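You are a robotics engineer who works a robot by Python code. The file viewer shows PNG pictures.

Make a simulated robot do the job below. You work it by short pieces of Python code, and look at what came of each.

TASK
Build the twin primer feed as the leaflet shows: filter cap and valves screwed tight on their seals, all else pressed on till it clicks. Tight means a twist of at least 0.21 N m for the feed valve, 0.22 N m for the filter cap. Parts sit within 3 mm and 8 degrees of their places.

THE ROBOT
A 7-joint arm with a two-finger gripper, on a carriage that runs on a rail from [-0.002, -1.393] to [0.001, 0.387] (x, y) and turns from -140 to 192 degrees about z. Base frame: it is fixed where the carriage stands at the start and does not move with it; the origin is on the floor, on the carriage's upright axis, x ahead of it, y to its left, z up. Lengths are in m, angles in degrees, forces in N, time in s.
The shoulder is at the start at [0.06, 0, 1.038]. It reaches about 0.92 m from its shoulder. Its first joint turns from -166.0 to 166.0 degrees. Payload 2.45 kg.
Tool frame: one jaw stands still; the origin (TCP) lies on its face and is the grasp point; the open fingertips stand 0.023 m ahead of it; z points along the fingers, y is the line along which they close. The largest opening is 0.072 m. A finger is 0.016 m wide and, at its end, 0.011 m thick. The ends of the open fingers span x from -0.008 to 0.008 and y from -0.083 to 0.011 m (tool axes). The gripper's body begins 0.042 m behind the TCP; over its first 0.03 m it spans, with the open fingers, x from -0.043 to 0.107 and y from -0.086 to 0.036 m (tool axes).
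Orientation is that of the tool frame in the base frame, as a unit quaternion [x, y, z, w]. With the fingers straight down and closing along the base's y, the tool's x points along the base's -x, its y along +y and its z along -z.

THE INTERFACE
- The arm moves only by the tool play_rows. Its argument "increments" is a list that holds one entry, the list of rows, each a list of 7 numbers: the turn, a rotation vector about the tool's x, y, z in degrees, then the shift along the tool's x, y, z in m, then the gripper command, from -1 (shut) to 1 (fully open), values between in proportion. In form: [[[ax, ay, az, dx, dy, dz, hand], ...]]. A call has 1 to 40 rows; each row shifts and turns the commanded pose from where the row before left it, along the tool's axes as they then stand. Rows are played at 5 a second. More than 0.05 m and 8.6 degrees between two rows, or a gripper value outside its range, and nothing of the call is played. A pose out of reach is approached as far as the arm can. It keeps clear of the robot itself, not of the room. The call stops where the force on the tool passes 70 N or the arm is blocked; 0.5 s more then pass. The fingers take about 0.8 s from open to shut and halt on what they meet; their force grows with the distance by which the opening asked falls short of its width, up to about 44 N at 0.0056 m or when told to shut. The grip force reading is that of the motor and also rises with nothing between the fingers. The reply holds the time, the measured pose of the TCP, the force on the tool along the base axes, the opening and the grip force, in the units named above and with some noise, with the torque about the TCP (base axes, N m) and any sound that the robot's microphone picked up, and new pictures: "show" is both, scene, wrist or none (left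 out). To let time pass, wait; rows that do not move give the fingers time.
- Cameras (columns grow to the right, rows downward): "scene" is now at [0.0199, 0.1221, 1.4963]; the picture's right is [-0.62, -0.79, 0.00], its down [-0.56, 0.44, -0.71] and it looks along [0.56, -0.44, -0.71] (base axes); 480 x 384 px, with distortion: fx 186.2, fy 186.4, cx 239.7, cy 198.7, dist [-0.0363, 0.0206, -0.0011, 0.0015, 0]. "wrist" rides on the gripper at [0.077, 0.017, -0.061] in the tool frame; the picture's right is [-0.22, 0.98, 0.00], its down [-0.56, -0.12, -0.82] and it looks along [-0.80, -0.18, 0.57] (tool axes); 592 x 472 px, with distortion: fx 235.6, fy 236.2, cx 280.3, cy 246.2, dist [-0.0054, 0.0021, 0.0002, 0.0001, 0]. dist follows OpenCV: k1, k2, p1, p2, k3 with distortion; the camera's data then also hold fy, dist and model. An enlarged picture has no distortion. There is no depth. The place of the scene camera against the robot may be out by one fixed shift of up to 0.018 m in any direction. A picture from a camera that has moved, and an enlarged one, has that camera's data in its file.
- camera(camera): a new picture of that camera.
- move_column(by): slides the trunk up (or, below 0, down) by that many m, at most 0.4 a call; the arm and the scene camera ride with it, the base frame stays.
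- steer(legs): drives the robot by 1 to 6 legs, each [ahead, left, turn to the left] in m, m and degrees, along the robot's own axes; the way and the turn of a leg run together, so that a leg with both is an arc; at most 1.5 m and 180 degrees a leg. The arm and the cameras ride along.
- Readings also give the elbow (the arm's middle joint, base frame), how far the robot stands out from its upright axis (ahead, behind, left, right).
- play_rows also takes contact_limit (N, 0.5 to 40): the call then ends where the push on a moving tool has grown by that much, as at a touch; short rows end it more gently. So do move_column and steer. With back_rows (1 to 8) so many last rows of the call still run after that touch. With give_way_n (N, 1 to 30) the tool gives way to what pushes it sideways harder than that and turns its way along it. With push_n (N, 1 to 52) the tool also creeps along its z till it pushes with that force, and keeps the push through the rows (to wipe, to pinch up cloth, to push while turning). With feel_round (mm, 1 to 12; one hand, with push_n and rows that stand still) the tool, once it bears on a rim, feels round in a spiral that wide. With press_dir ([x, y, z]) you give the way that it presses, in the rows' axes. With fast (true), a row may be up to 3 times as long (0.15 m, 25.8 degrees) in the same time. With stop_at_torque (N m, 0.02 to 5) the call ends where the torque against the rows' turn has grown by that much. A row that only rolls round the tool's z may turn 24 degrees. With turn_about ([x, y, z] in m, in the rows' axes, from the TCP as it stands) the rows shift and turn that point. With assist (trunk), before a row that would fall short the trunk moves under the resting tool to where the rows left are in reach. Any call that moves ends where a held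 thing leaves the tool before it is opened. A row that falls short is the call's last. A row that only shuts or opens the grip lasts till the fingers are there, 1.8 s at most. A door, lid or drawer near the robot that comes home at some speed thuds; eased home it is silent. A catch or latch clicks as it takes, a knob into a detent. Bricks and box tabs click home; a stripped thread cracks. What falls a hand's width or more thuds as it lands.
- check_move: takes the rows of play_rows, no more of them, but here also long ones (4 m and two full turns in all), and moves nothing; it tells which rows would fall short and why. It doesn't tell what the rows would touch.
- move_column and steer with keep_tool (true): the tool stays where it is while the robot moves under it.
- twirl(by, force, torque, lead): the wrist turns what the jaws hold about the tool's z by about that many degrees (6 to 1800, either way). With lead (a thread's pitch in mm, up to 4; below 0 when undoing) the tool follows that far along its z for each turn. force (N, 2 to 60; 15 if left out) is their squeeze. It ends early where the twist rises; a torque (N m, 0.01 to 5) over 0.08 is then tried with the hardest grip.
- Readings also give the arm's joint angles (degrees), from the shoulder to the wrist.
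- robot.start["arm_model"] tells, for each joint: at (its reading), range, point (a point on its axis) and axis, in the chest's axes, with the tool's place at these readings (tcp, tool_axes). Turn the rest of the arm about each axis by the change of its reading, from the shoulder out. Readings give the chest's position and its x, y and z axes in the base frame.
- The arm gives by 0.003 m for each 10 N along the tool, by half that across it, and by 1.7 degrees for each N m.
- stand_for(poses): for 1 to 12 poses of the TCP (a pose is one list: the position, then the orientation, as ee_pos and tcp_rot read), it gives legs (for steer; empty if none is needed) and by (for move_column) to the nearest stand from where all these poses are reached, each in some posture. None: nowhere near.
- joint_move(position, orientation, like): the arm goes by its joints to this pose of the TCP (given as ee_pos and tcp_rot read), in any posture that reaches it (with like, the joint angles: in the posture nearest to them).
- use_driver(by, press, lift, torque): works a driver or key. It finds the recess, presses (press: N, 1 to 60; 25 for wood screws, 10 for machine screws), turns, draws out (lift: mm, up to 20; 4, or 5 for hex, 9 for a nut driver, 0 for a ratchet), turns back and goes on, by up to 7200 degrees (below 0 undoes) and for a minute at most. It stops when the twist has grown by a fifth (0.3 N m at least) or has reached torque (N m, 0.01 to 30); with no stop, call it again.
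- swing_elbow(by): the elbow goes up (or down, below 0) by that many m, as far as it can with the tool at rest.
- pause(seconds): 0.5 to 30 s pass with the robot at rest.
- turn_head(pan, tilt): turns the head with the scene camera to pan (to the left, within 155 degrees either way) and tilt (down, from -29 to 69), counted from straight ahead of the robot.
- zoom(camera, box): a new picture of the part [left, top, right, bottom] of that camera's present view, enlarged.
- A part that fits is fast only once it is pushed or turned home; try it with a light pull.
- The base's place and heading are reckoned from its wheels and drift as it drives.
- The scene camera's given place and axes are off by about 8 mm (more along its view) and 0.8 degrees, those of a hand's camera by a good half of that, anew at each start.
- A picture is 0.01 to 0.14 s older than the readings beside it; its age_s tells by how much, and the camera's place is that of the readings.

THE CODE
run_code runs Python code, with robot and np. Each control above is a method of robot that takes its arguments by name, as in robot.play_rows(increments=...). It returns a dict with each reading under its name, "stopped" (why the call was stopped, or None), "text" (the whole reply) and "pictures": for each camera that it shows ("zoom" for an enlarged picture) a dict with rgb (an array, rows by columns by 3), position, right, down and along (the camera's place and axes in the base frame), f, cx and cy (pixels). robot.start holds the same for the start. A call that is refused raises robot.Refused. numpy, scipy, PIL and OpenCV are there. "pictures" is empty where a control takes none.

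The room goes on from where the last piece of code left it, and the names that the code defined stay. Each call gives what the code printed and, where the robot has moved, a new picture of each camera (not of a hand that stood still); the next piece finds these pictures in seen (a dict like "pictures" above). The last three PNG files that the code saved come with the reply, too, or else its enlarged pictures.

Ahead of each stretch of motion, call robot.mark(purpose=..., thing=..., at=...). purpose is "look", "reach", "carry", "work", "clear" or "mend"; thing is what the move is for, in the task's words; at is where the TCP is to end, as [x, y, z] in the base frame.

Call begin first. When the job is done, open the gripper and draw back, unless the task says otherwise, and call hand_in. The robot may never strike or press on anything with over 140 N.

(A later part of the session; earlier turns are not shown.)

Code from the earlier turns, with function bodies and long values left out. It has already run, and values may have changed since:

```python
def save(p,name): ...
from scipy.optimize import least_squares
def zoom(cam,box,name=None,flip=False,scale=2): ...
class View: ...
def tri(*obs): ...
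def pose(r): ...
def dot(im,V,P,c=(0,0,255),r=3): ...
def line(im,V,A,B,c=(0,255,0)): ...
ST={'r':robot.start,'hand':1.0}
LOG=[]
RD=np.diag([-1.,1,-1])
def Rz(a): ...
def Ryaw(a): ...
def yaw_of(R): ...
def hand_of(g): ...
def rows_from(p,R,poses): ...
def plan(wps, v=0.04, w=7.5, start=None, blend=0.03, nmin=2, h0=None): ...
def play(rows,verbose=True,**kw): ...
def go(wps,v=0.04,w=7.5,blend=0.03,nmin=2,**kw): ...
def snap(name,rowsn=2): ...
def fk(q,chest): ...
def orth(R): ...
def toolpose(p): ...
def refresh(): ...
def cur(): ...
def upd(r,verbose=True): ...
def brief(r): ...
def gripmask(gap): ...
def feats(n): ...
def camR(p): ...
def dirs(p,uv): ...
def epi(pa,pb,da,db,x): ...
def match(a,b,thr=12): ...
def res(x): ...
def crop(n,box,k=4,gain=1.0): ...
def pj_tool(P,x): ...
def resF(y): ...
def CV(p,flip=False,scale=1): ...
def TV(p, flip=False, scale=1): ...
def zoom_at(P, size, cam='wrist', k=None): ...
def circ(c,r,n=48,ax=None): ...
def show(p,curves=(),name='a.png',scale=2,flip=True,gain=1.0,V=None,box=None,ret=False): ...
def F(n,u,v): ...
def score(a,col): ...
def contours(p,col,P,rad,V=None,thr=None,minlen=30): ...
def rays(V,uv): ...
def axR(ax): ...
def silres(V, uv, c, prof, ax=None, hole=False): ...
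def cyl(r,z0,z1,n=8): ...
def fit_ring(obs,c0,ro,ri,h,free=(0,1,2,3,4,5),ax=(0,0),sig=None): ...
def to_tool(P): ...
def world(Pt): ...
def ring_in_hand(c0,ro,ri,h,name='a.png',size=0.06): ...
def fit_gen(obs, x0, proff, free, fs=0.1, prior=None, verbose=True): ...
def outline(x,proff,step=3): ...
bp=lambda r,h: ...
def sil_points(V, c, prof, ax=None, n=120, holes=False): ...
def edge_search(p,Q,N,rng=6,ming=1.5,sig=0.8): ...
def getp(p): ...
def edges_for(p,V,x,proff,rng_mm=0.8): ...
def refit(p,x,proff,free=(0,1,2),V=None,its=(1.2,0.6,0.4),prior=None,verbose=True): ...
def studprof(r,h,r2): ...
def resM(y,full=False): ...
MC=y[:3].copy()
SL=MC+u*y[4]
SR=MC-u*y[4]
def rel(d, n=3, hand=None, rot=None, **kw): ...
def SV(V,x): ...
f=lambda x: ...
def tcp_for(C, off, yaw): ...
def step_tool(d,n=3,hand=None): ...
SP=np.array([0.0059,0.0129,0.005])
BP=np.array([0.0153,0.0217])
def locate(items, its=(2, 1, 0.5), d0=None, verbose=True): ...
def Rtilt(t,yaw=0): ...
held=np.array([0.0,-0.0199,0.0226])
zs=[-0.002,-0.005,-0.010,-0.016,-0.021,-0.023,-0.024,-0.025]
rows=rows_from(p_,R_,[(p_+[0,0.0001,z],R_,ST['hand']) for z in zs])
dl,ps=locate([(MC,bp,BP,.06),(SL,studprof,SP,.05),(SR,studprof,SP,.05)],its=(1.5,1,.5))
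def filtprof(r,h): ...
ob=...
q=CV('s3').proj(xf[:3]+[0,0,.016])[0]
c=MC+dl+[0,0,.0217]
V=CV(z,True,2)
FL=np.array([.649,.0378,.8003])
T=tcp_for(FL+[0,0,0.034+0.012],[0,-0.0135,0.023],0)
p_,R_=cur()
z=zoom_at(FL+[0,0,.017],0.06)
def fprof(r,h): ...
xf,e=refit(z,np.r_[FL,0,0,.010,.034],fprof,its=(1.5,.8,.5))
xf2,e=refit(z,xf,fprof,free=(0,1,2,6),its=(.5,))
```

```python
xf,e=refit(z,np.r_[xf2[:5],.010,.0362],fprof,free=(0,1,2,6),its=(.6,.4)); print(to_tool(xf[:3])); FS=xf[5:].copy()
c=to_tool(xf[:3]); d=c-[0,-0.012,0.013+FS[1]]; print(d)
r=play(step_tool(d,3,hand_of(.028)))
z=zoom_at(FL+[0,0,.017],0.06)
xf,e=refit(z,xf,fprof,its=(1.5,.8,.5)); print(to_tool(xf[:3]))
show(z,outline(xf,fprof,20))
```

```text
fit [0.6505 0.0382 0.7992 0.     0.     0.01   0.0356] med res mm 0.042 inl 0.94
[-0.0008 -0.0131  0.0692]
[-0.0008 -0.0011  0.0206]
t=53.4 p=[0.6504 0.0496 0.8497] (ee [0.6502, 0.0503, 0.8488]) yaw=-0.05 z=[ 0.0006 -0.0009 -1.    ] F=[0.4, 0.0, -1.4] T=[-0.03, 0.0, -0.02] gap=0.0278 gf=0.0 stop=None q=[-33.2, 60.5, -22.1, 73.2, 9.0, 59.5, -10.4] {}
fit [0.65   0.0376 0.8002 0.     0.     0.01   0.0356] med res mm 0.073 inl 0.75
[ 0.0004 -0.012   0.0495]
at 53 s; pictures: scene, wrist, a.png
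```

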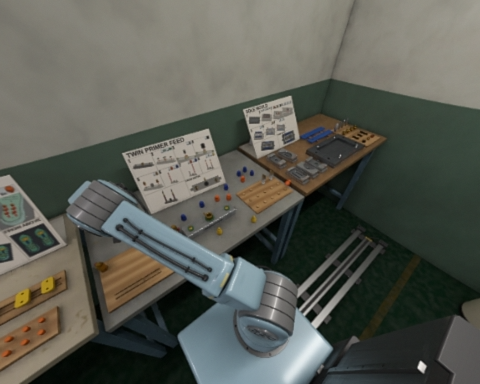

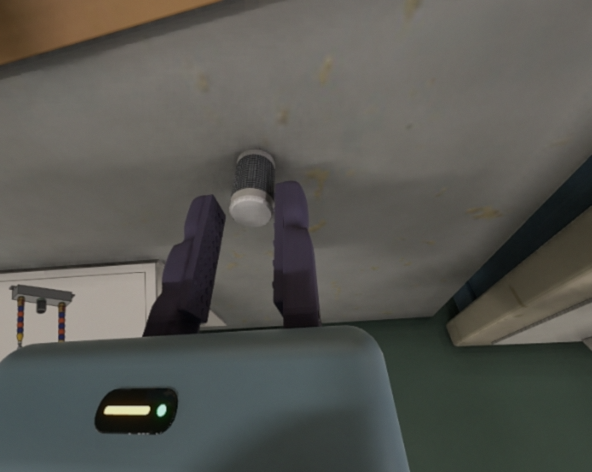

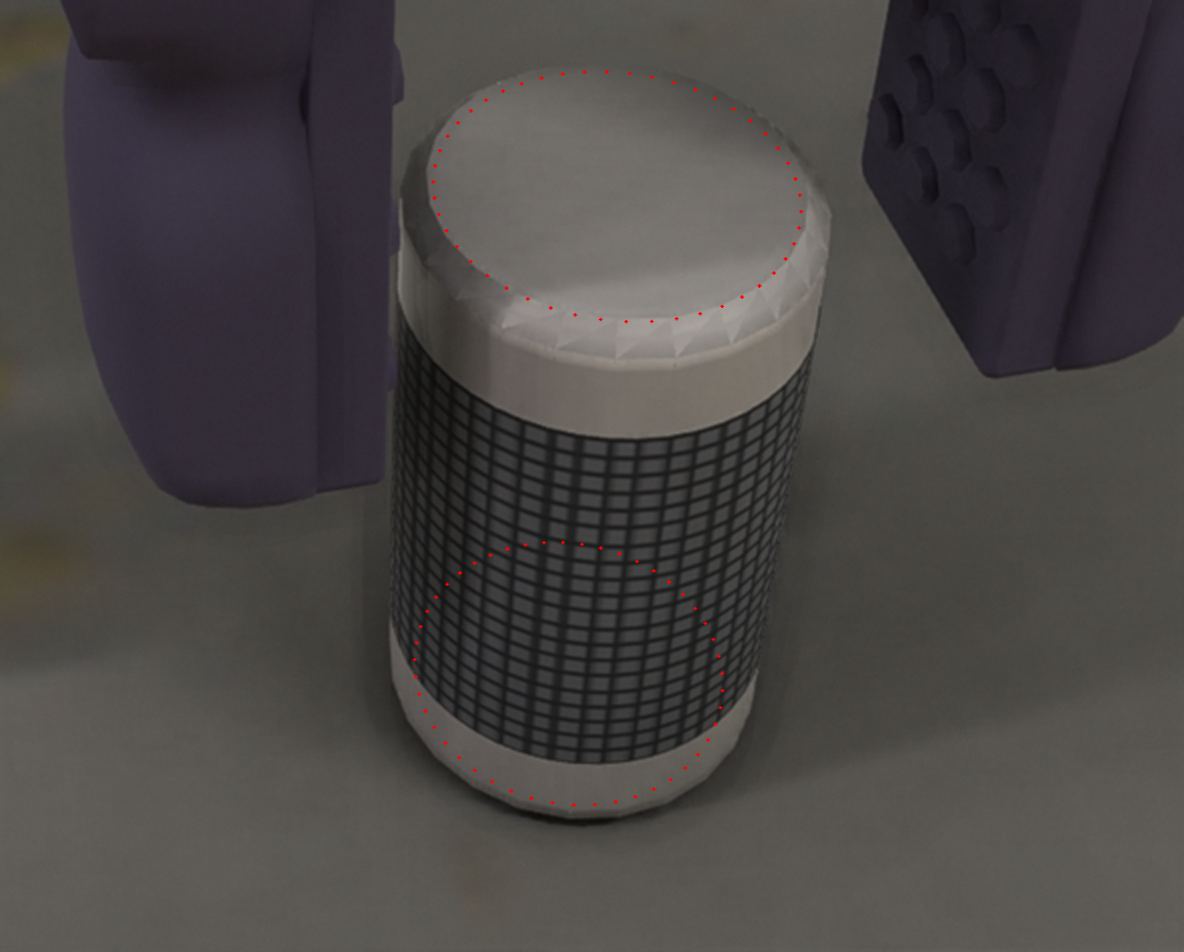

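```python
def in_hand(c0,proff,shape,size=0.06,free=(0,1,2,3,4),name='a.png',its=(1.2,.6,.4),step=20,ax=(0,0)):
    # thing standing along the tool's -z, base at c0 (tool frame); the fit runs in a frame with z up
    h=proff(*shape)[:,1].mean(); z=zoom_at(world(np.array(c0)-[0,0,h]),size); V=TV(z)
    V.o=RD@V.o; V.R=RD@V.R
    x,e=refit(z,np.r_[RD@np.array(c0),ax,shape],proff,free=free,V=V,its=its)
    if name: show(z,outline(x,proff,step),V=V,name=name)
    return RD@x[:3],x
h=hand_of(0.0155)
r=play([[0,0,0,0.0002,-0.001,0.0008,hand_of(.024)],[0,0,0,0,-0.001,0.0006,hand_of(.020)],[0,0,0,0,0,0,h],[0,0,0,0,0,0,h],[0,0,0,0,0,0,h]])
held,xh=in_hand([0,-0.0097,0.048],fprof,FS); print(held)
if r['grasp_force']>10 and abs(held[0])<.003 and abs(xh[3])<.05:
    T=tcp_for(MC+[0,0,0.0217+0.016],held,0)
    robot.mark(purpose='carry',thing='filter to the boss',at=list(tcp_for(MC,held,0)))
    p_,R_=cur()
    go([(p_+[0,0,0.085],Ryaw(0)),(T+[0.01,0.02,0.02],Ryaw(0)),(T,Ryaw(0))],blend=0.035)
    held,xh=in_hand(held,fprof,FS); print(held)
    dl,ps=locate([(MC,bp,BP,.06),(SL,studprof,SP,.05),(SR,studprof,SP,.05)],its=(1.5,1,.5))
    show(ps[0],outline(np.r_[MC+dl,0,0,BP],bp,20),name='b.png')
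    print(world(held)-MC-dl)
```

```text
t=54.8 p=[0.6495 0.0485 0.8471] (ee [0.649, 0.0465, 0.8477]) yaw=0.03 z=[ 0.001  -0.0002 -1.    ] F=[1.0, -1.1, -0.8] T=[0.04, -0.02, 0.02] gap=0.0185 gf=26.7 stop=None q=[-33.0, 60.5, -22.0, 73.5, 9.1, 59.1, -10.6] {'mean force': [0.14, 0.21, 0.06]}
fit [-0.0014 -0.0095 -0.0471 -0.0329  0.0244  0.01    0.0356] med res mm 0.042 inl 0.92
[ 0.0014 -0.0095  0.0471]
t=58.2 p=[ 0.5058 -0.2658  0.9204] (ee [0.5055, -0.2662, 0.9209]) yaw=0.09 z=[ 0.0012  0.0015 -1.    ] F=[-0.1, -0.3, 0.1] T=[-0.01, -0.02, -0.02] gap=0.0185 gf=26.5 stop=None q=[-6.2, 34.5, -22.1, 116.1, 12.9, 38.8, -41.8] {}
fit [-0.0014 -0.0095 -0.0471 -0.0332  0.023   0.01    0.0356] med res mm 0.031 inl 0.95
[ 0.0014 -0.0095  0.0471]
shift [ 0.0004  0.0006 -0.0006] med 0.076 inl 0.7
[ 0.0004 -0.0011  0.0387]
at 58 s; pictures: scene, wrist, a.png, b.png
```

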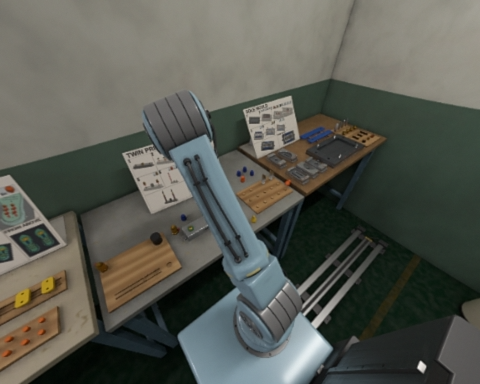

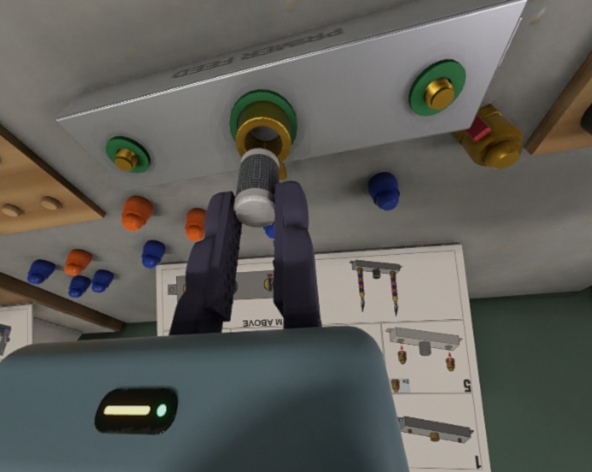

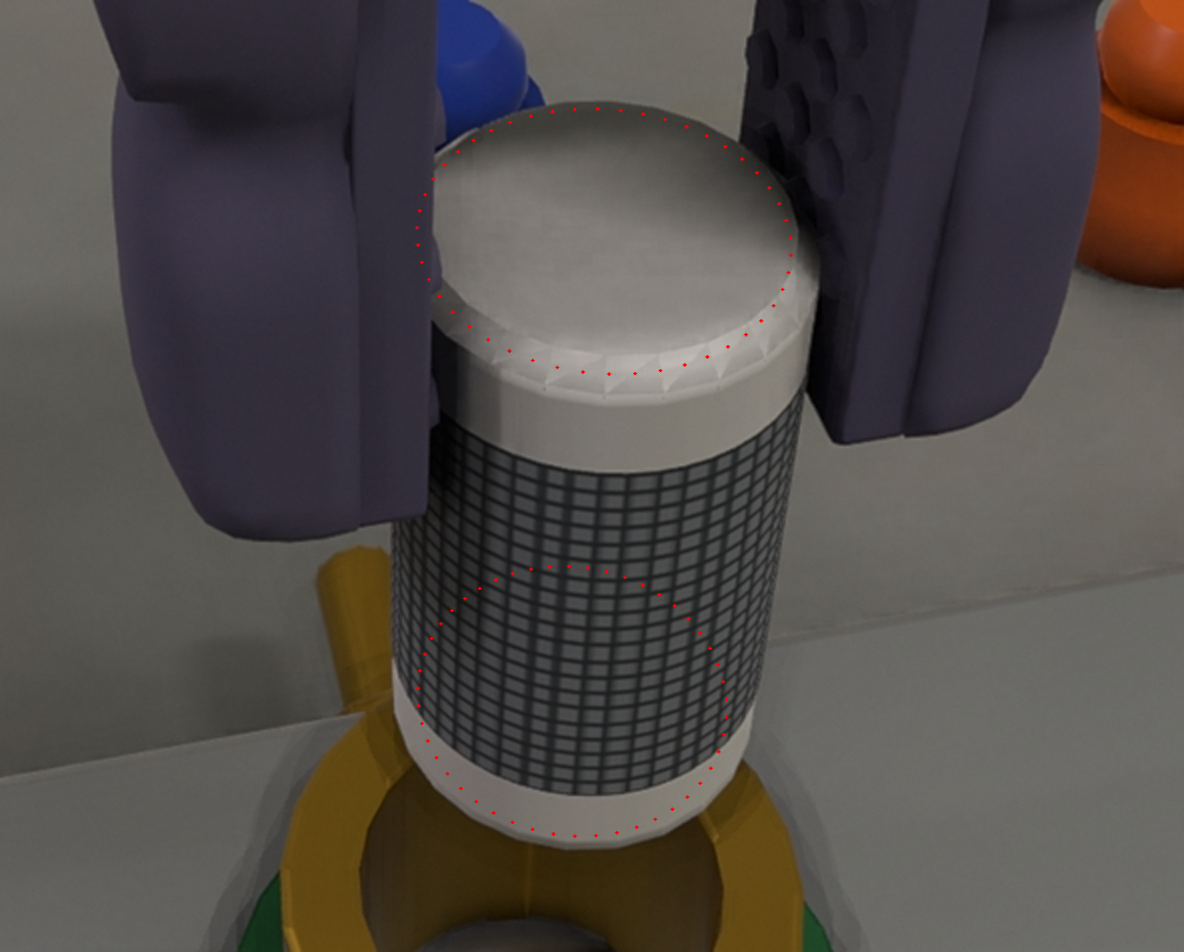

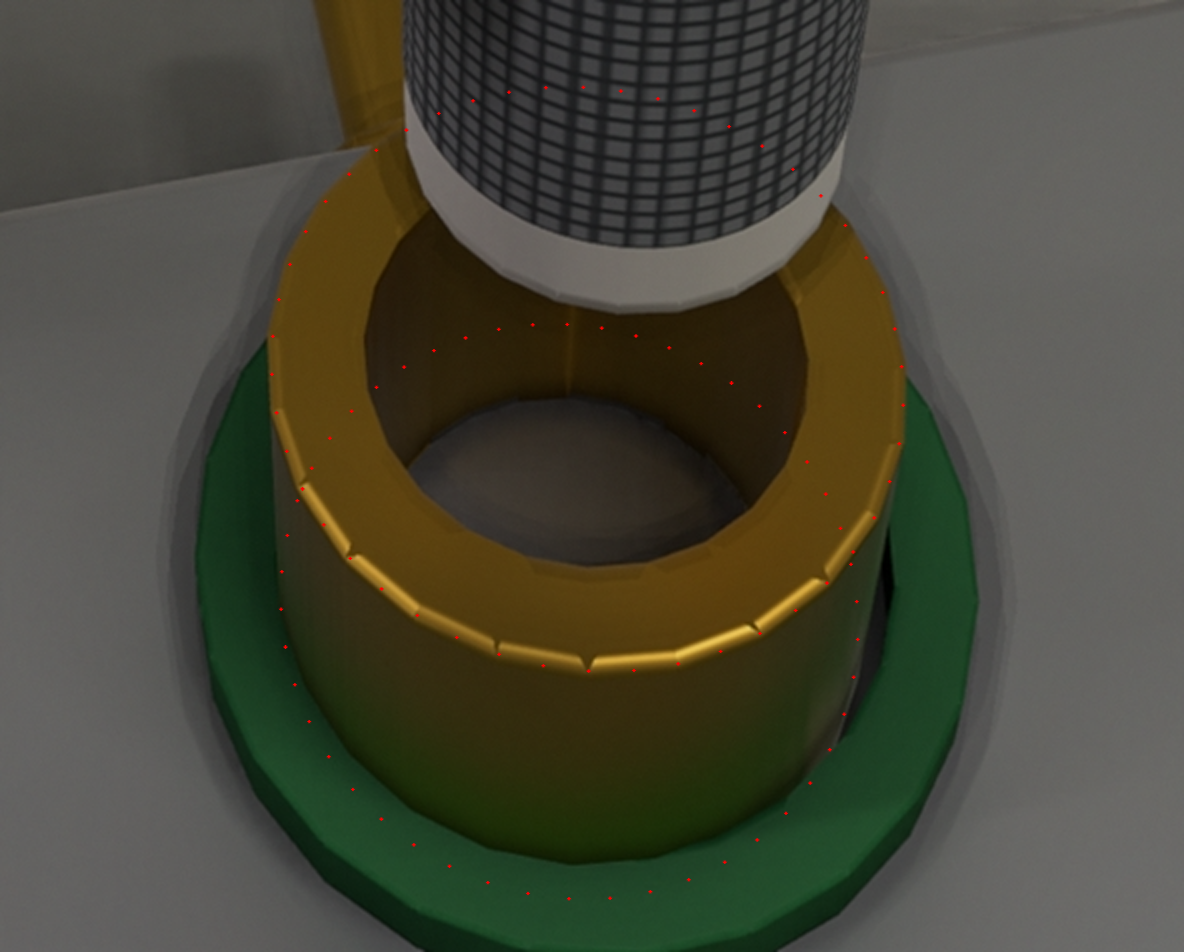

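```python
held,xh=in_hand(held,fprof,FS,free=(0,1,2,4,6),name=None); print(held)
d=MC+dl+[0,0,0.0217+0.003]-world(held); print(d)
rel(d,3,rot=Ryaw(0))
dl,ps=locate([(MC,bp,BP,.06),(SL,studprof,SP,.05),(SR,studprof,SP,.05)],its=(1.5,1,.5)); 
print('filter rel boss',world(held)-MC-dl)
show(ps[0],[circ(MC+dl+[0,0,.0217],.0153),circ(MC+dl+[0,0,.0217],.0107),circ(world(held),.010)])
```

```text
fit [-0.0016 -0.0094 -0.0471  0.      0.0076  0.01    0.035 ] med res mm 0.033 inl 0.94
[ 0.0016 -0.0094  0.0471]
[-0.0002  0.001  -0.014 ]
t=59.1 p=[ 0.5052 -0.2651  0.9066] (ee [0.5046, -0.2661, 0.9064]) yaw=-0.00 z=[ 0.0018 -0.     -1.    ] F=[0.7, -1.0, 0.4] T=[0.03, -0.01, -0.05] gap=0.0185 gf=26.3 stop=None q=[-5.4, 36.0, -21.0, 116.6, 14.6, 36.4, -42.0] {}
shift [ 0.0007  0.0008 -0.0001] med 0.076 inl 0.71
filter rel boss [-0.0007 -0.0006  0.0245]
at 59 s; pictures: scene, wrist, a.png
```

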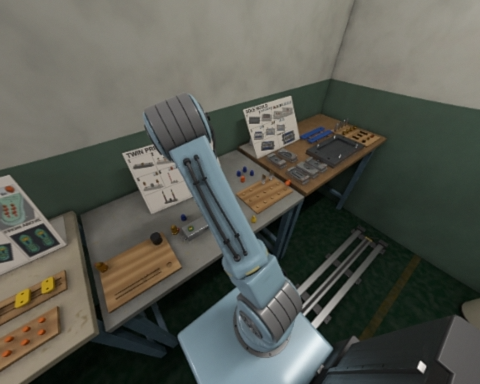

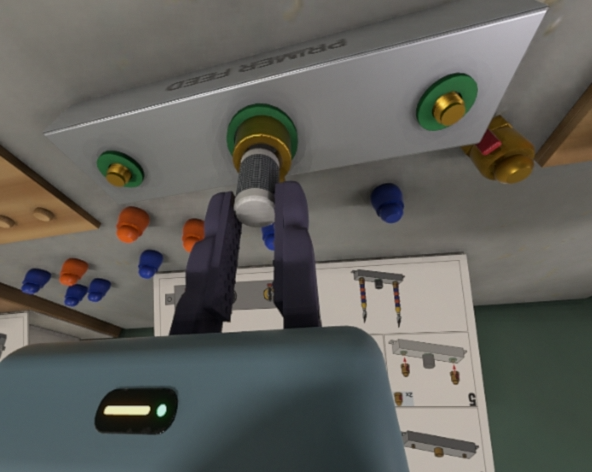

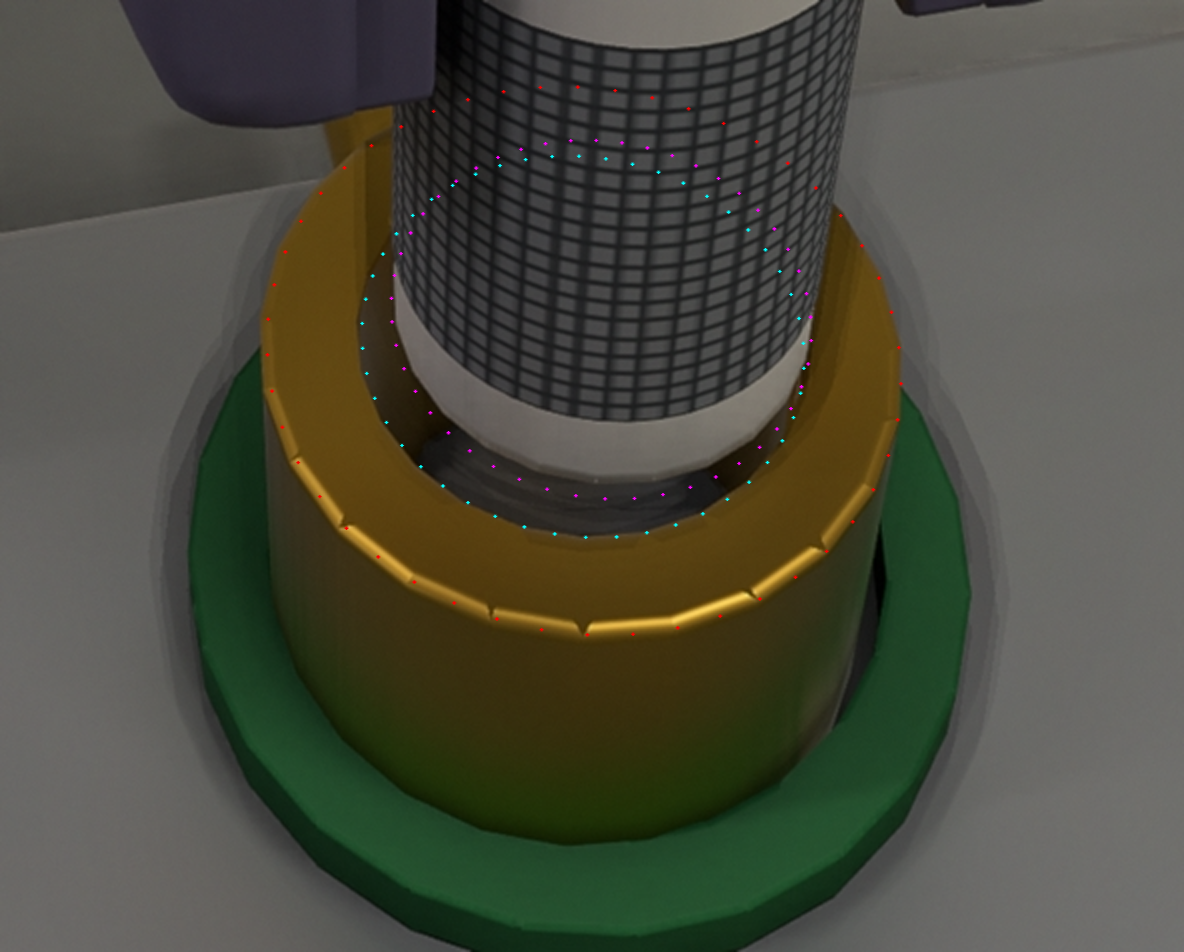

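```python
p_,R_=cur()
zs=[-0.0015,-0.004,-0.009,-0.015,-0.020,-0.0225,-0.024,-0.0255,-0.027]
rows=rows_from(p_,R_,[(p_+[0.0003,0.0006,z],R_,ST['hand']) for z in zs])
r=play(rows,contact_limit=6)
dl,ps=locate([(MC,bp,BP,.06),(SL,studprof,SP,.05),(SR,studprof,SP,.05)],its=(1.5,1,.5)); 
print('filter rel boss',world(held)-MC-dl)
z=zoom_at(MC+[0,0,.02],0.07);show(z,[circ(MC+dl+[0,0,.0217],.0153),circ(world(held-[0,0,.0353]),.0085)])
```

```text
t=61.4 p=[ 0.5046 -0.2645  0.8849] (ee [0.5059, -0.2643, 0.8828]) yaw=0.04 z=[ 0.0021  0.0012 -1.    ] F=[-0.3, -0.3, -0.4] T=[0.03, 0.0, 0.03] gap=0.0185 gf=26.5 stop=stopped in row 9: the force on the tool changed by as much as was asked; the commanded pose now lies on the row's line, as far along as the tool got q=[-4.0, 38.5, -19.0, 116.9, 17.0, 32.9, -42.2] {'stopped in row 9': "the force on the tool changed by as much as was asked; the commanded pose now lies on the row's line, as far along as the tool got"}
shift [-0.0005  0.0007  0.0011] med 0.064 inl 0.79
filter rel boss [0.     0.0002 0.0016]
at 61 s; pictures: scene, wrist, a.png
```

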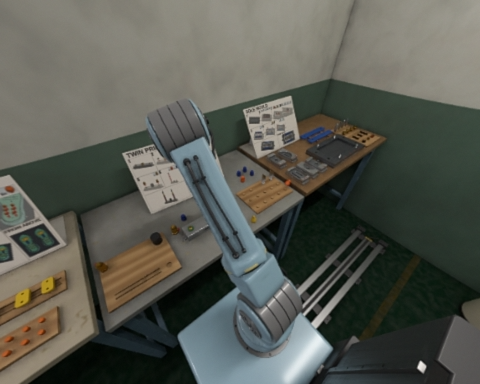

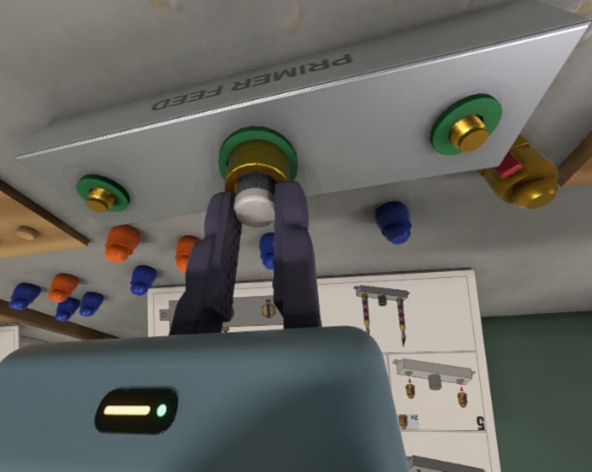

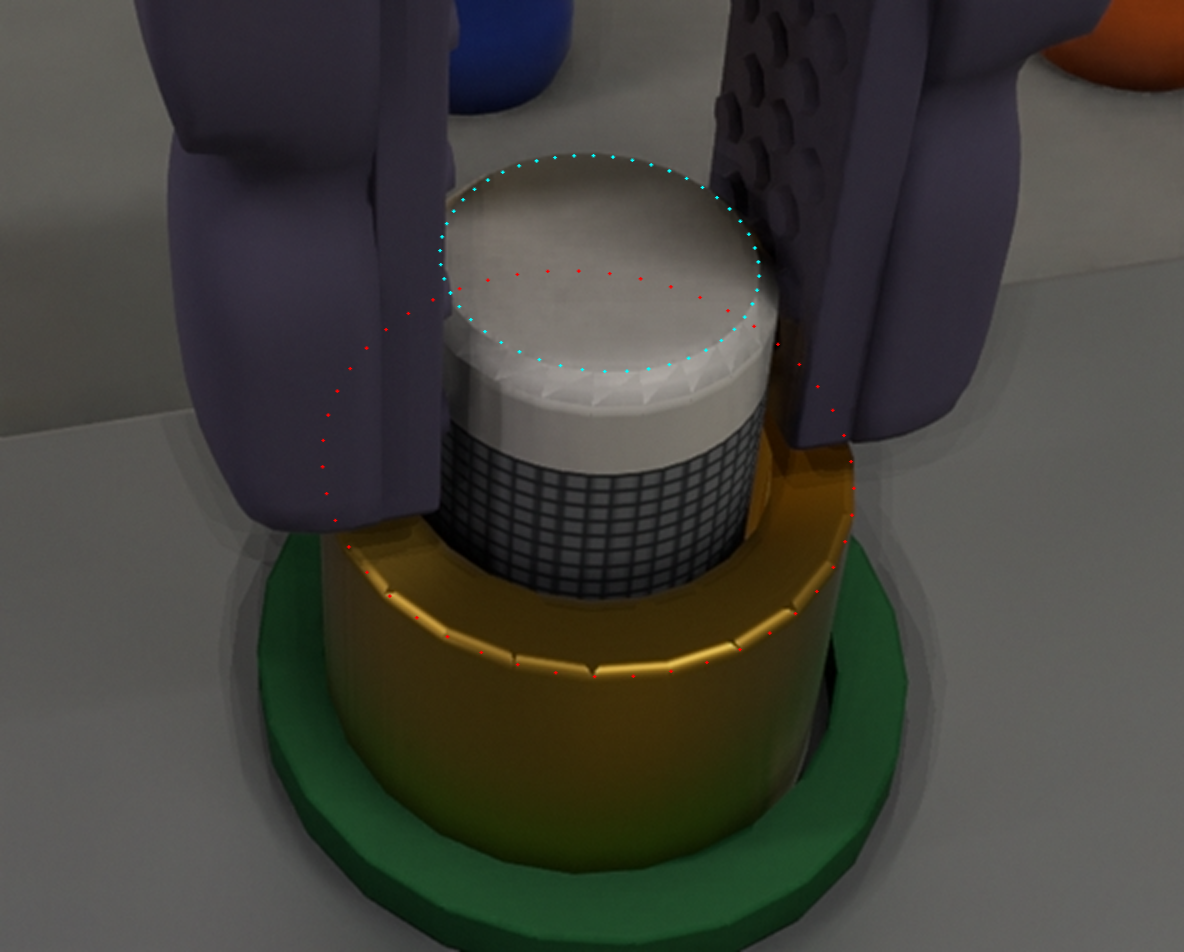

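```python
robot.mark(purpose='work',thing='press the filter home',at=list(cur()[0]-[0,0,.0016]))
h=ST['hand']
r=play([[0,0,0,0,0,0,h]]*6,push_n=20); print(r['text'][-300:])
held2,xh=in_hand(held,fprof,FS,free=(0,1,2),name='b.png'); print(held2)
dl,ps=locate([(MC,bp,BP,.06),(SL,studprof,SP,.05),(SR,studprof,SP,.05)],its=(1.5,1,.5)); 
print('filter rel boss',world(held)-MC-dl)
```

```text
t=62.8 p=[ 0.5058 -0.2649  0.8841] (ee [0.5059, -0.2643, 0.8826]) yaw=-0.13 z=[ 0.0045 -0.0043 -1.    ] F=[-0.6, 0.9, 20.8] T=[-0.1, 0.14, -0.01] gap=0.0185 gf=26.9 stop=None q=[-4.1, 38.7, -19.1, 116.8, 17.0, 32.6, -42.0] {'mean force': [-1.44, 1.36, 17.92]}
s z of: [320.0, -200.0]
trunk travel left (down, up): [-0.522, 0.068]
robot x, y, heading: [0.0017, -0.1873, -0.2]
stands out: [0.568, 0.228, 0.78, 1.42]
chest position: [-0.001, -0.1826, 1.039]
chest axes: [[1.0, 0.0, 0.001], [0.0, 1.0, -0.0003], [-0.001, 0.0003, 1.0]]
head pan, tilt: [-38.0, 45.0]
fit [ 0.     -0.0101 -0.0491  0.      0.      0.01    0.0356] med res mm 0.068 inl 0.83
[-0.     -0.0101  0.0491]
shift [ 0.0007 -0.0001  0.0005] med 0.038 inl 0.82
filter rel boss [0.0001 0.0003 0.0014]
at 63 s; pictures: scene, wrist, b.png
```

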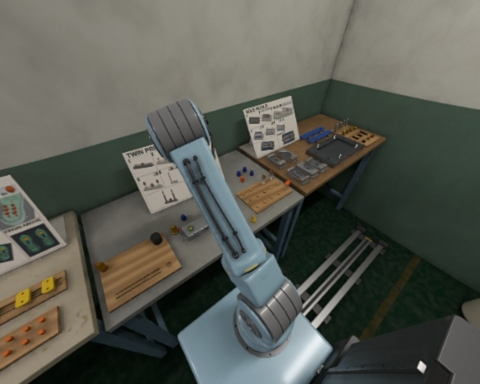

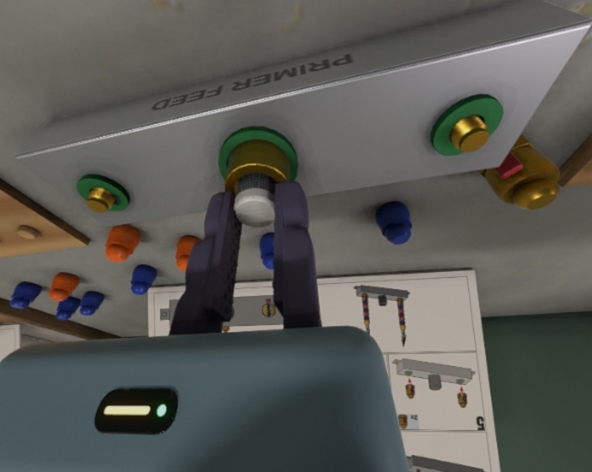

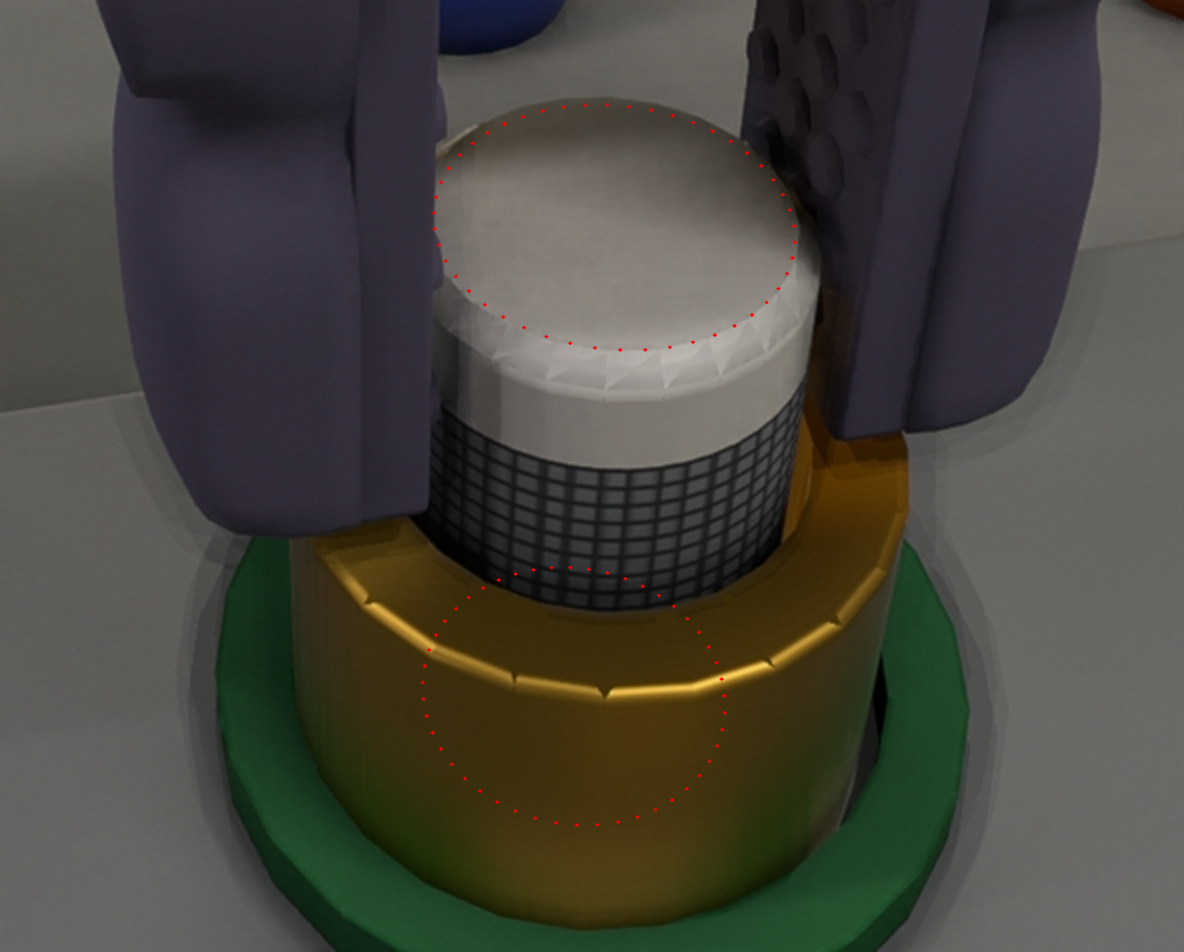

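```python
robot.mark(purpose='work',thing='light pull on the filter',at=list(cur()[0]+[0,0,.001]))
r=play([[0,0,0,0,0,-0.004,h],[0,0,0,0,0,-0.0035,h],[0,0,0,0,0,0,h],[0,0,0,0,0,0,h]])
dl,ps=locate([(MC,bp,BP,.06),(SL,studprof,SP,.05),(SR,studprof,SP,.05)],its=(1.5,1,.5)); 
print('filter rel boss',world(held)-MC-dl)
```

```text
t=63.7 p=[ 0.5044 -0.2648  0.8828] (ee [0.5059, -0.2643, 0.8828]) yaw=-0.00 z=[ 0.0001  0.0016 -1.    ] F=[-0.5, 0.6, -0.2] T=[-0.02, 0.0, -0.02] gap=0.0185 gf=26.2 stop=None q=[-3.9, 38.5, -18.9, 116.9, 16.9, 32.9, -42.1] {'mean force': [0.15, -0.39, 0.29]}
shift [-0.0009  0.0003  0.0023] med 0.087 inl 0.72
filter rel boss [ 0.      0.0003 -0.0018]
at 64 s; pictures: scene, wrist, 285_zoom.png, 286_zoom.png, 287_zoom.png
```

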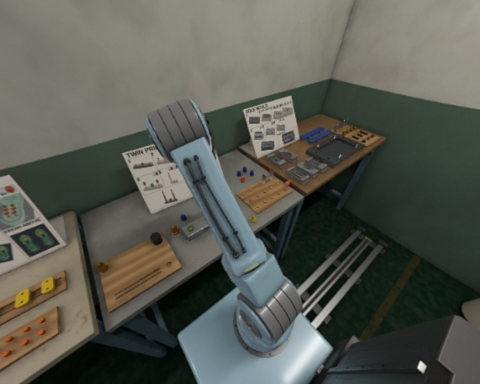

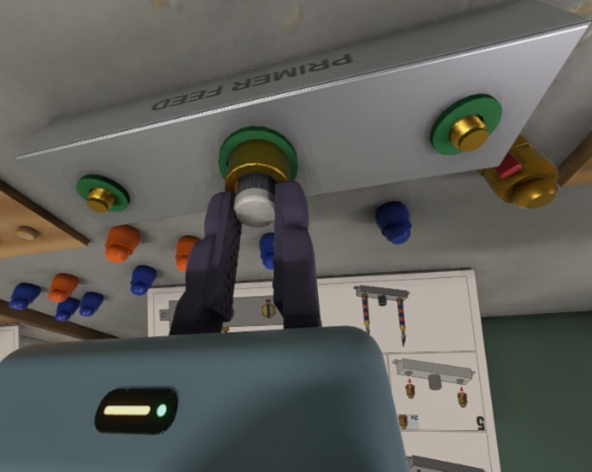

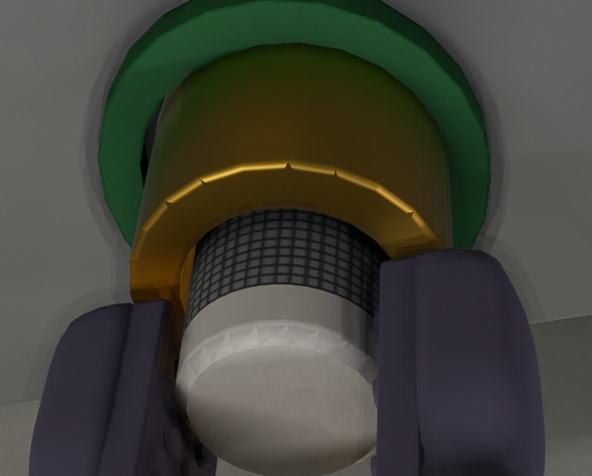

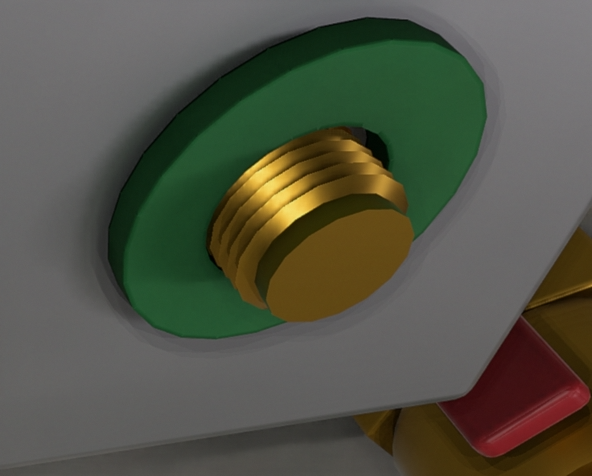

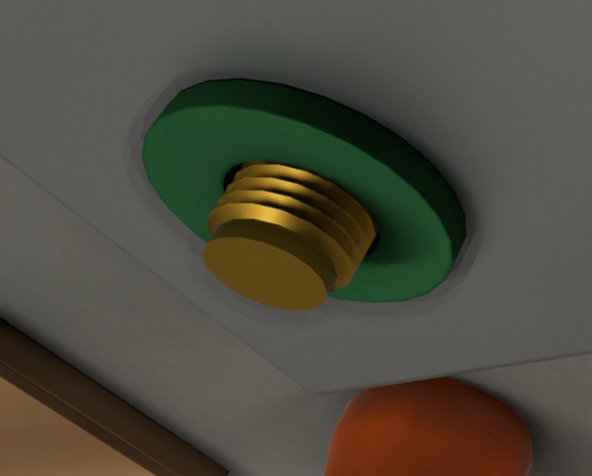

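```python
for p in [ST['cam']]+ps+[seen['wrist'],robot.camera(camera='wrist')['pictures']['wrist']]: print(toolpose(p)[0],p['along'],p['age_s'])
for L in LOG:
    f_=fk(L['joint angles'],L['chest position'])[0]
    print(L['time_s'],np.round((L['pose'][0]-L['ee_pos'])*1000,1),np.round((f_-L['ee_pos'])*1000,1))
```

```text
[ 0.5044 -0.2648  0.8828] [ 0.8001 -0.1764 -0.5732] 0.04
[ 0.5044 -0.2648  0.8828] [ 0.8001 -0.1764 -0.5732] 0.04
[ 0.5044 -0.2648  0.8828] [ 0.8001 -0.1764 -0.5732] 0.04
[ 0.5044 -0.2648  0.8828] [ 0.8001 -0.1764 -0.5732] 0.04
[ 0.5044 -0.2648  0.8828] [ 0.8001 -0.1764 -0.5732] 0.04
[ 0.5044 -0.2648  0.8828] [ 0.8001 -0.1764 -0.5732] 0.04
Traceback (most recent call last):
  File "code53", line 5, in <module>
    print(L['time_s'],np.round((L['pose'][0]-L['ee_pos'])*1000,1),np.round((f_-L['ee_pos'])*1000,1))
                                ~^^^^^^^^
KeyError: 'pose'
at 64 s; pictures: none, as the robot has not moved
```

```python
for L in LOG[1:]:
    f_=fk(L['joint angles'],L['chest position'])[0]
    print(L['time_s'],L['ee_pos'],np.round((L['pose'][0]-L['ee_pos'])*1000,1),np.round((f_-L['ee_pos'])*1000,1))
for it in ([(MC,bp,BP,.06)],[(SL,studprof,SP,.05)],[(SR,studprof,SP,.05)]):
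    dl,ps=locate(it,its=(1.5,1,.5),d0=[-.0005,0,-.001])
dl,ps=locate([(MC,bp,BP,.06),(SL,studprof,SP,.05),(SR,studprof,SP,.05)],its=(1.5,1,.5),d0=[-.0005,0,-.001]); print(world(held)-MC-dl)
show(ps[0],[circ(MC+dl+[0,0,.0217],.0153)])
```

```text
4.3 [0.5604, -0.11, 0.9409] [ 0.2 -0.1 -0.5] [ 0.1 -0.5  0.4]
6.1 [0.6496, -0.0151, 0.8502] [ 0.3 -0.3 -1.9] [-0.4 -0.4 -0.3]
8.9 [0.6437, -0.0144, 0.8242] [ 1.4 -1.9 -0.3] [ 0.8 -1.6 -0.3]
9.8 [0.6445, -0.0171, 0.824] [ 0.  -1.9 -0.8] [ 0.6 -1.1  0.3]
10.4 [0.645, -0.0174, 0.8241] [ 0.1 -1.9 -0.8] [ 0.6 -0.6  0.6]
12.8 [0.504, -0.1659, 0.8899] [ 1.1 -0.5 -0.4] [ 0.4 -1.1  0.2]
13.9 [0.504, -0.1666, 0.8743] [ 0.5 -1.3 -1.9] [-0.8 -1.3 -1.6]
15.9 [0.5015, -0.1674, 0.8589] [ 0.9 -0.1  1.6] [0.8 0.4 0.7]
16.6 [0.5017, -0.1637, 0.8593] [ 1.4 -1.8 -0.2] [ 0.7 -1.9  1. ]
19.3 [0.5334, 0.129, 0.8577] [-0.2  0.3  0.1] [-0.9 -1.2 -0.3]
20.7 [0.5358, 0.1318, 0.836] [ 0.3 -0.1  0.6] [-0.2 -1.3  0.4]
22.1 [0.538, 0.1273, 0.8371] [-0.9  1.2 -1.1] [-1.1 -1.   0.1]
25.9 [0.5032, -0.3598, 0.8913] [ 1.8 -0.4 -1.5] [ 0.8 -0.8 -0.2]
26.8 [0.5024, -0.3553, 0.8742] [ 1.5 -0.7 -0.2] [ 0.9 -1.   0.8]
28.4 [0.5021, -0.3567, 0.8593] [ 1.  -1.1  0.3] [ 0.9 -0.2 -0.1]
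29.2 [0.5026, -0.3555, 0.8597] [-0.  -0.3 -0.2] [ 0.  -0.4 -0.6]
31.6 [0.452, -0.1999, 0.93] [-0.3  0.1  0.4] [-0.4 -1.4  0.6]
36.0 [0.4525, -0.2036, 0.9304] [ 1.   1.  -0.9] [-0.8  0.1 -0.7]
38.6 [0.3556, 0.1071, 0.8515] [ 0.5  0.3 -1.4] [-0.8 -0.1 -2.2]
40.4 [0.3664, 0.1125, 0.8282] [ 0.3 -0.8  0.1] [-1.8 -0.1 -0.3]
41.9 [0.3656, 0.1076, 0.8285] [1.  0.7 0.7] [-0.5  0.5 -0.1]
45.2 [0.5009, -0.2543, 0.8999] [ 1.1  0.2 -0.3] [-0.5  0.2 -0.5]
46.2 [0.504, -0.2544, 0.8827] [-0.6 -1.2 -0.3] [-1.9 -0.5 -0.4]
48.6 [0.5034, -0.2534, 0.8595] [ 0.3 -0.6 -0.8] [-1.7 -0.3 -0.7]
49.5 [0.5033, -0.2522, 0.8599] [-0.2  0.4 -1.6] [-1.4  0.  -1.1]
52.6 [0.6479, 0.0513, 0.8691] [ 1.6 -0.1 -0.7] [-1.   0.3 -0.1]
53.4 [0.6502, 0.0503, 0.8488] [ 0.2 -0.7  0.9] [-1.9  0.  -0.2]
54.8 [0.649, 0.0465, 0.8477] [ 0.5  2.  -0.6] [-0.8  1.5 -0.6]
58.2 [0.5055, -0.2662, 0.9209] [ 0.3  0.4 -0.5] [-1.5  0.3 -0.2]
59.1 [0.5046, -0.2661, 0.9064] [0.6 1.  0.2] [-1.2  0.5 -0.1]
61.4 [0.5059, -0.2643, 0.8828] [-1.3 -0.2  2.1] [-1.9 -0.3  0.9]
62.8 [0.5059, -0.2643, 0.8826] [-0.1 -0.6  1.5] [-1.2 -0.2  0.4]
63.7 [0.5059, -0.2643, 0.8828] [-1.5 -0.5 -0. ] [-0.6 -0.4  1.2]
shift [-0.0015  0.0006  0.002 ] med 0.091 inl 0.64
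shift [-0.0009  0.0003 -0.001 ] med 0.03 inl 0.89
shift [-0.0007  0.     -0.0014] med 0.044 inl 0.9
shift [-0.0008  0.0004 -0.0011] med 0.05 inl 0.78
[-0.      0.0003  0.0016]
at 64 s; pictures: a.png
```

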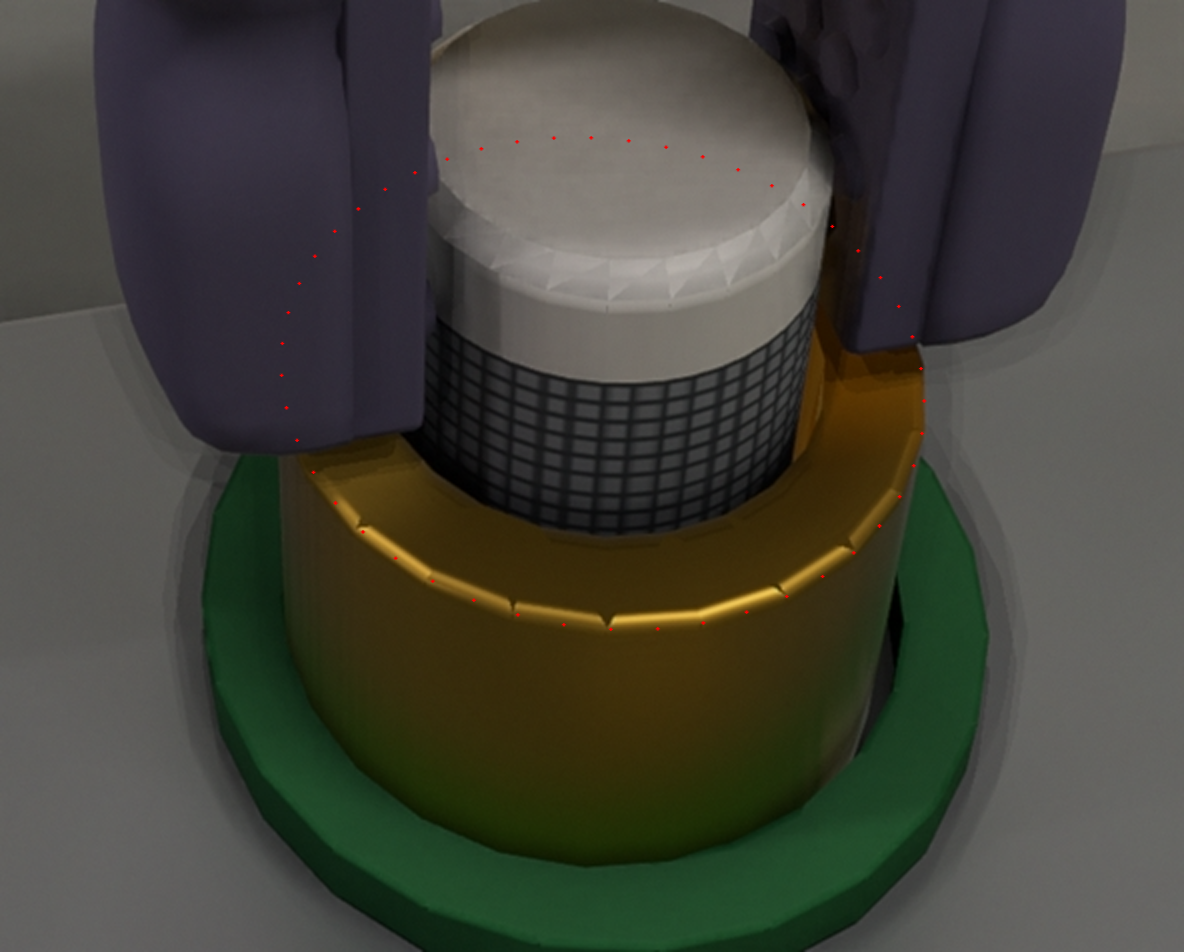

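```python
def locate(items,its=(1.5,1,.5),starts=None,verbose=True,ps=None):
    ps=ps or [zoom_at(np.array(c)+[0,0,pf(*sh)[:,1].mean()],sz) for c,pf,sh,sz in items]
    if starts is None:
        e0=cur()[0]-np.array(ST['r']['ee_pos']); starts=[e0*.7,e0*.7+[0,0,.0015],e0*.7-[0,0,.0015]]
    best=None
    for d in starts:
        d=np.array(d,float)
        for rg in its:
            Es=[edges_for(p,CV(p),np.r_[c+d,0,0,sh],pf,rg) for p,(c,pf,sh,sz) in zip(ps,items)]
            f=lambda d:np.concatenate([silres(CV(p),e,c+d,pf(*sh)) for p,e,(c,pf,sh,sz) in zip(ps,Es,items)])*1000
            s=least_squares(f,d,loss='soft_l1',f_scale=.2,x_scale=.001); s=least_squares(f,s.x,loss='cauchy',f_scale=.1,x_scale=.001); d=s.x
        sc=np.sum(np.exp(-(s.fun/.12)**2))
        if best is None or sc>best[0]: best=(sc,d,s.fun)
    sc,d,fun=best
    if verbose: print('shift',d,'med',np.median(abs(fun)).round(3),'inl',np.mean(abs(fun)<.15).round(2),'score',round(sc))
    return d,ps
r=play([[0,0,0,0,0,-0.002,h],[0,0,0,0,0,0,h],[0,0,0,0,0,0,h]])
dl,ps=locate([(SL,studprof,SP,.05),(SR,studprof,SP,.05)]); print(world(held)-MC-dl)
held2,xh=in_hand(held,fprof,FS,free=(0,1,2),name='b.png'); print(held2)
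```

```text
t=64.4 p=[ 0.506  -0.2642  0.8842] (ee [0.5048, -0.2639, 0.8849]) yaw=-0.07 z=[-0.0007 -0.0002 -1.    ] F=[-3.0, -0.6, -1.5] T=[-0.01, 0.09, 0.0] gap=0.0185 gf=26.7 stop=None q=[-4.2, 38.4, -19.2, 116.8, 16.6, 33.2, -41.9] {'mean force': [-2.04, -0.85, -0.72]}
shift [ 0.0009  0.0002 -0.001 ] med 0.036 inl 0.89 score 134
[-0.0002  0.0009  0.003 ]
fit [-0.0026 -0.0088 -0.0468  0.      0.      0.01    0.0356] med res mm 0.064 inl 0.89
[ 0.0026 -0.0088  0.0468]
at 64 s; pictures: scene, wrist, b.png
```

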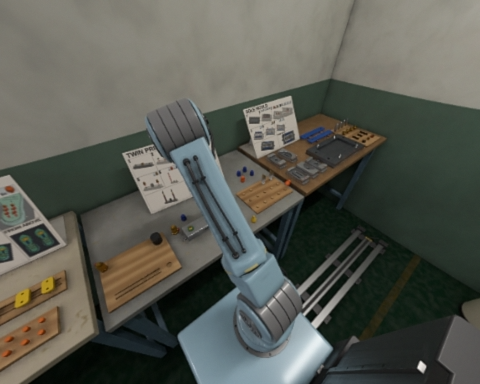

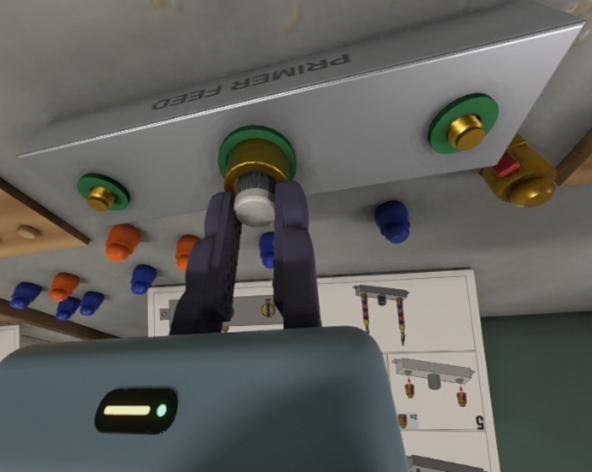

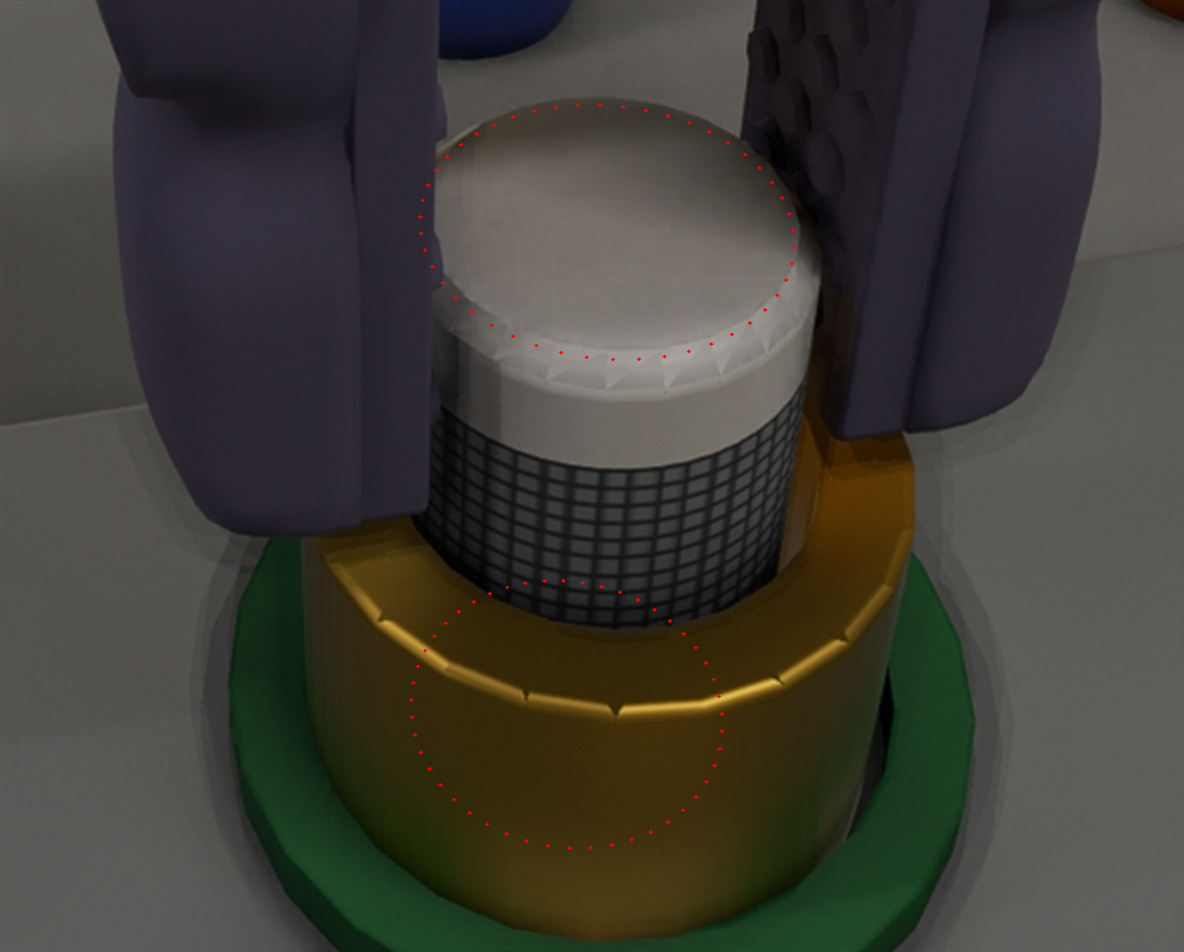

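```python
robot.mark(purpose='work',thing='press the filter home',at=list(cur()[0]-[0,0,.002]))
r=play([[0,0,0,0.0003,-0.0005,0.001,-1]]+[[0,0,0,0,0,0,-1]]*8,push_n=42)
dl,ps=locate([(SL,studprof,SP,.05),(SR,studprof,SP,.05)]); print(world(held)-MC-dl)
held2,xh=in_hand(held,fprof,FS,free=(0,1,2),name='b.png'); print(held2)
```

```text
t=66.4 p=[ 0.5068 -0.2642  0.8819] (ee [0.505, -0.265, 0.8825]) yaw=-0.15 z=[ 0.0074 -0.0085 -0.9999] F=[-3.9, 1.4, 41.0] T=[-0.23, 0.09, -0.04] gap=0.0185 gf=44.0 stop=None q=[-4.3, 39.0, -19.1, 116.8, 17.0, 32.1, -41.5] {'mean force': [-4.08, 1.83, 36.82]}
shift [ 0.0015  0.0005 -0.0003] med 0.038 inl 0.91 score 134
[0.0004 0.0002 0.    ]
fit [-0.0023 -0.0089 -0.0459  0.      0.      0.01    0.0356] med res mm 0.053 inl 0.91
[ 0.0023 -0.0089  0.0459]
at 66 s; pictures: scene, wrist, b.png
```

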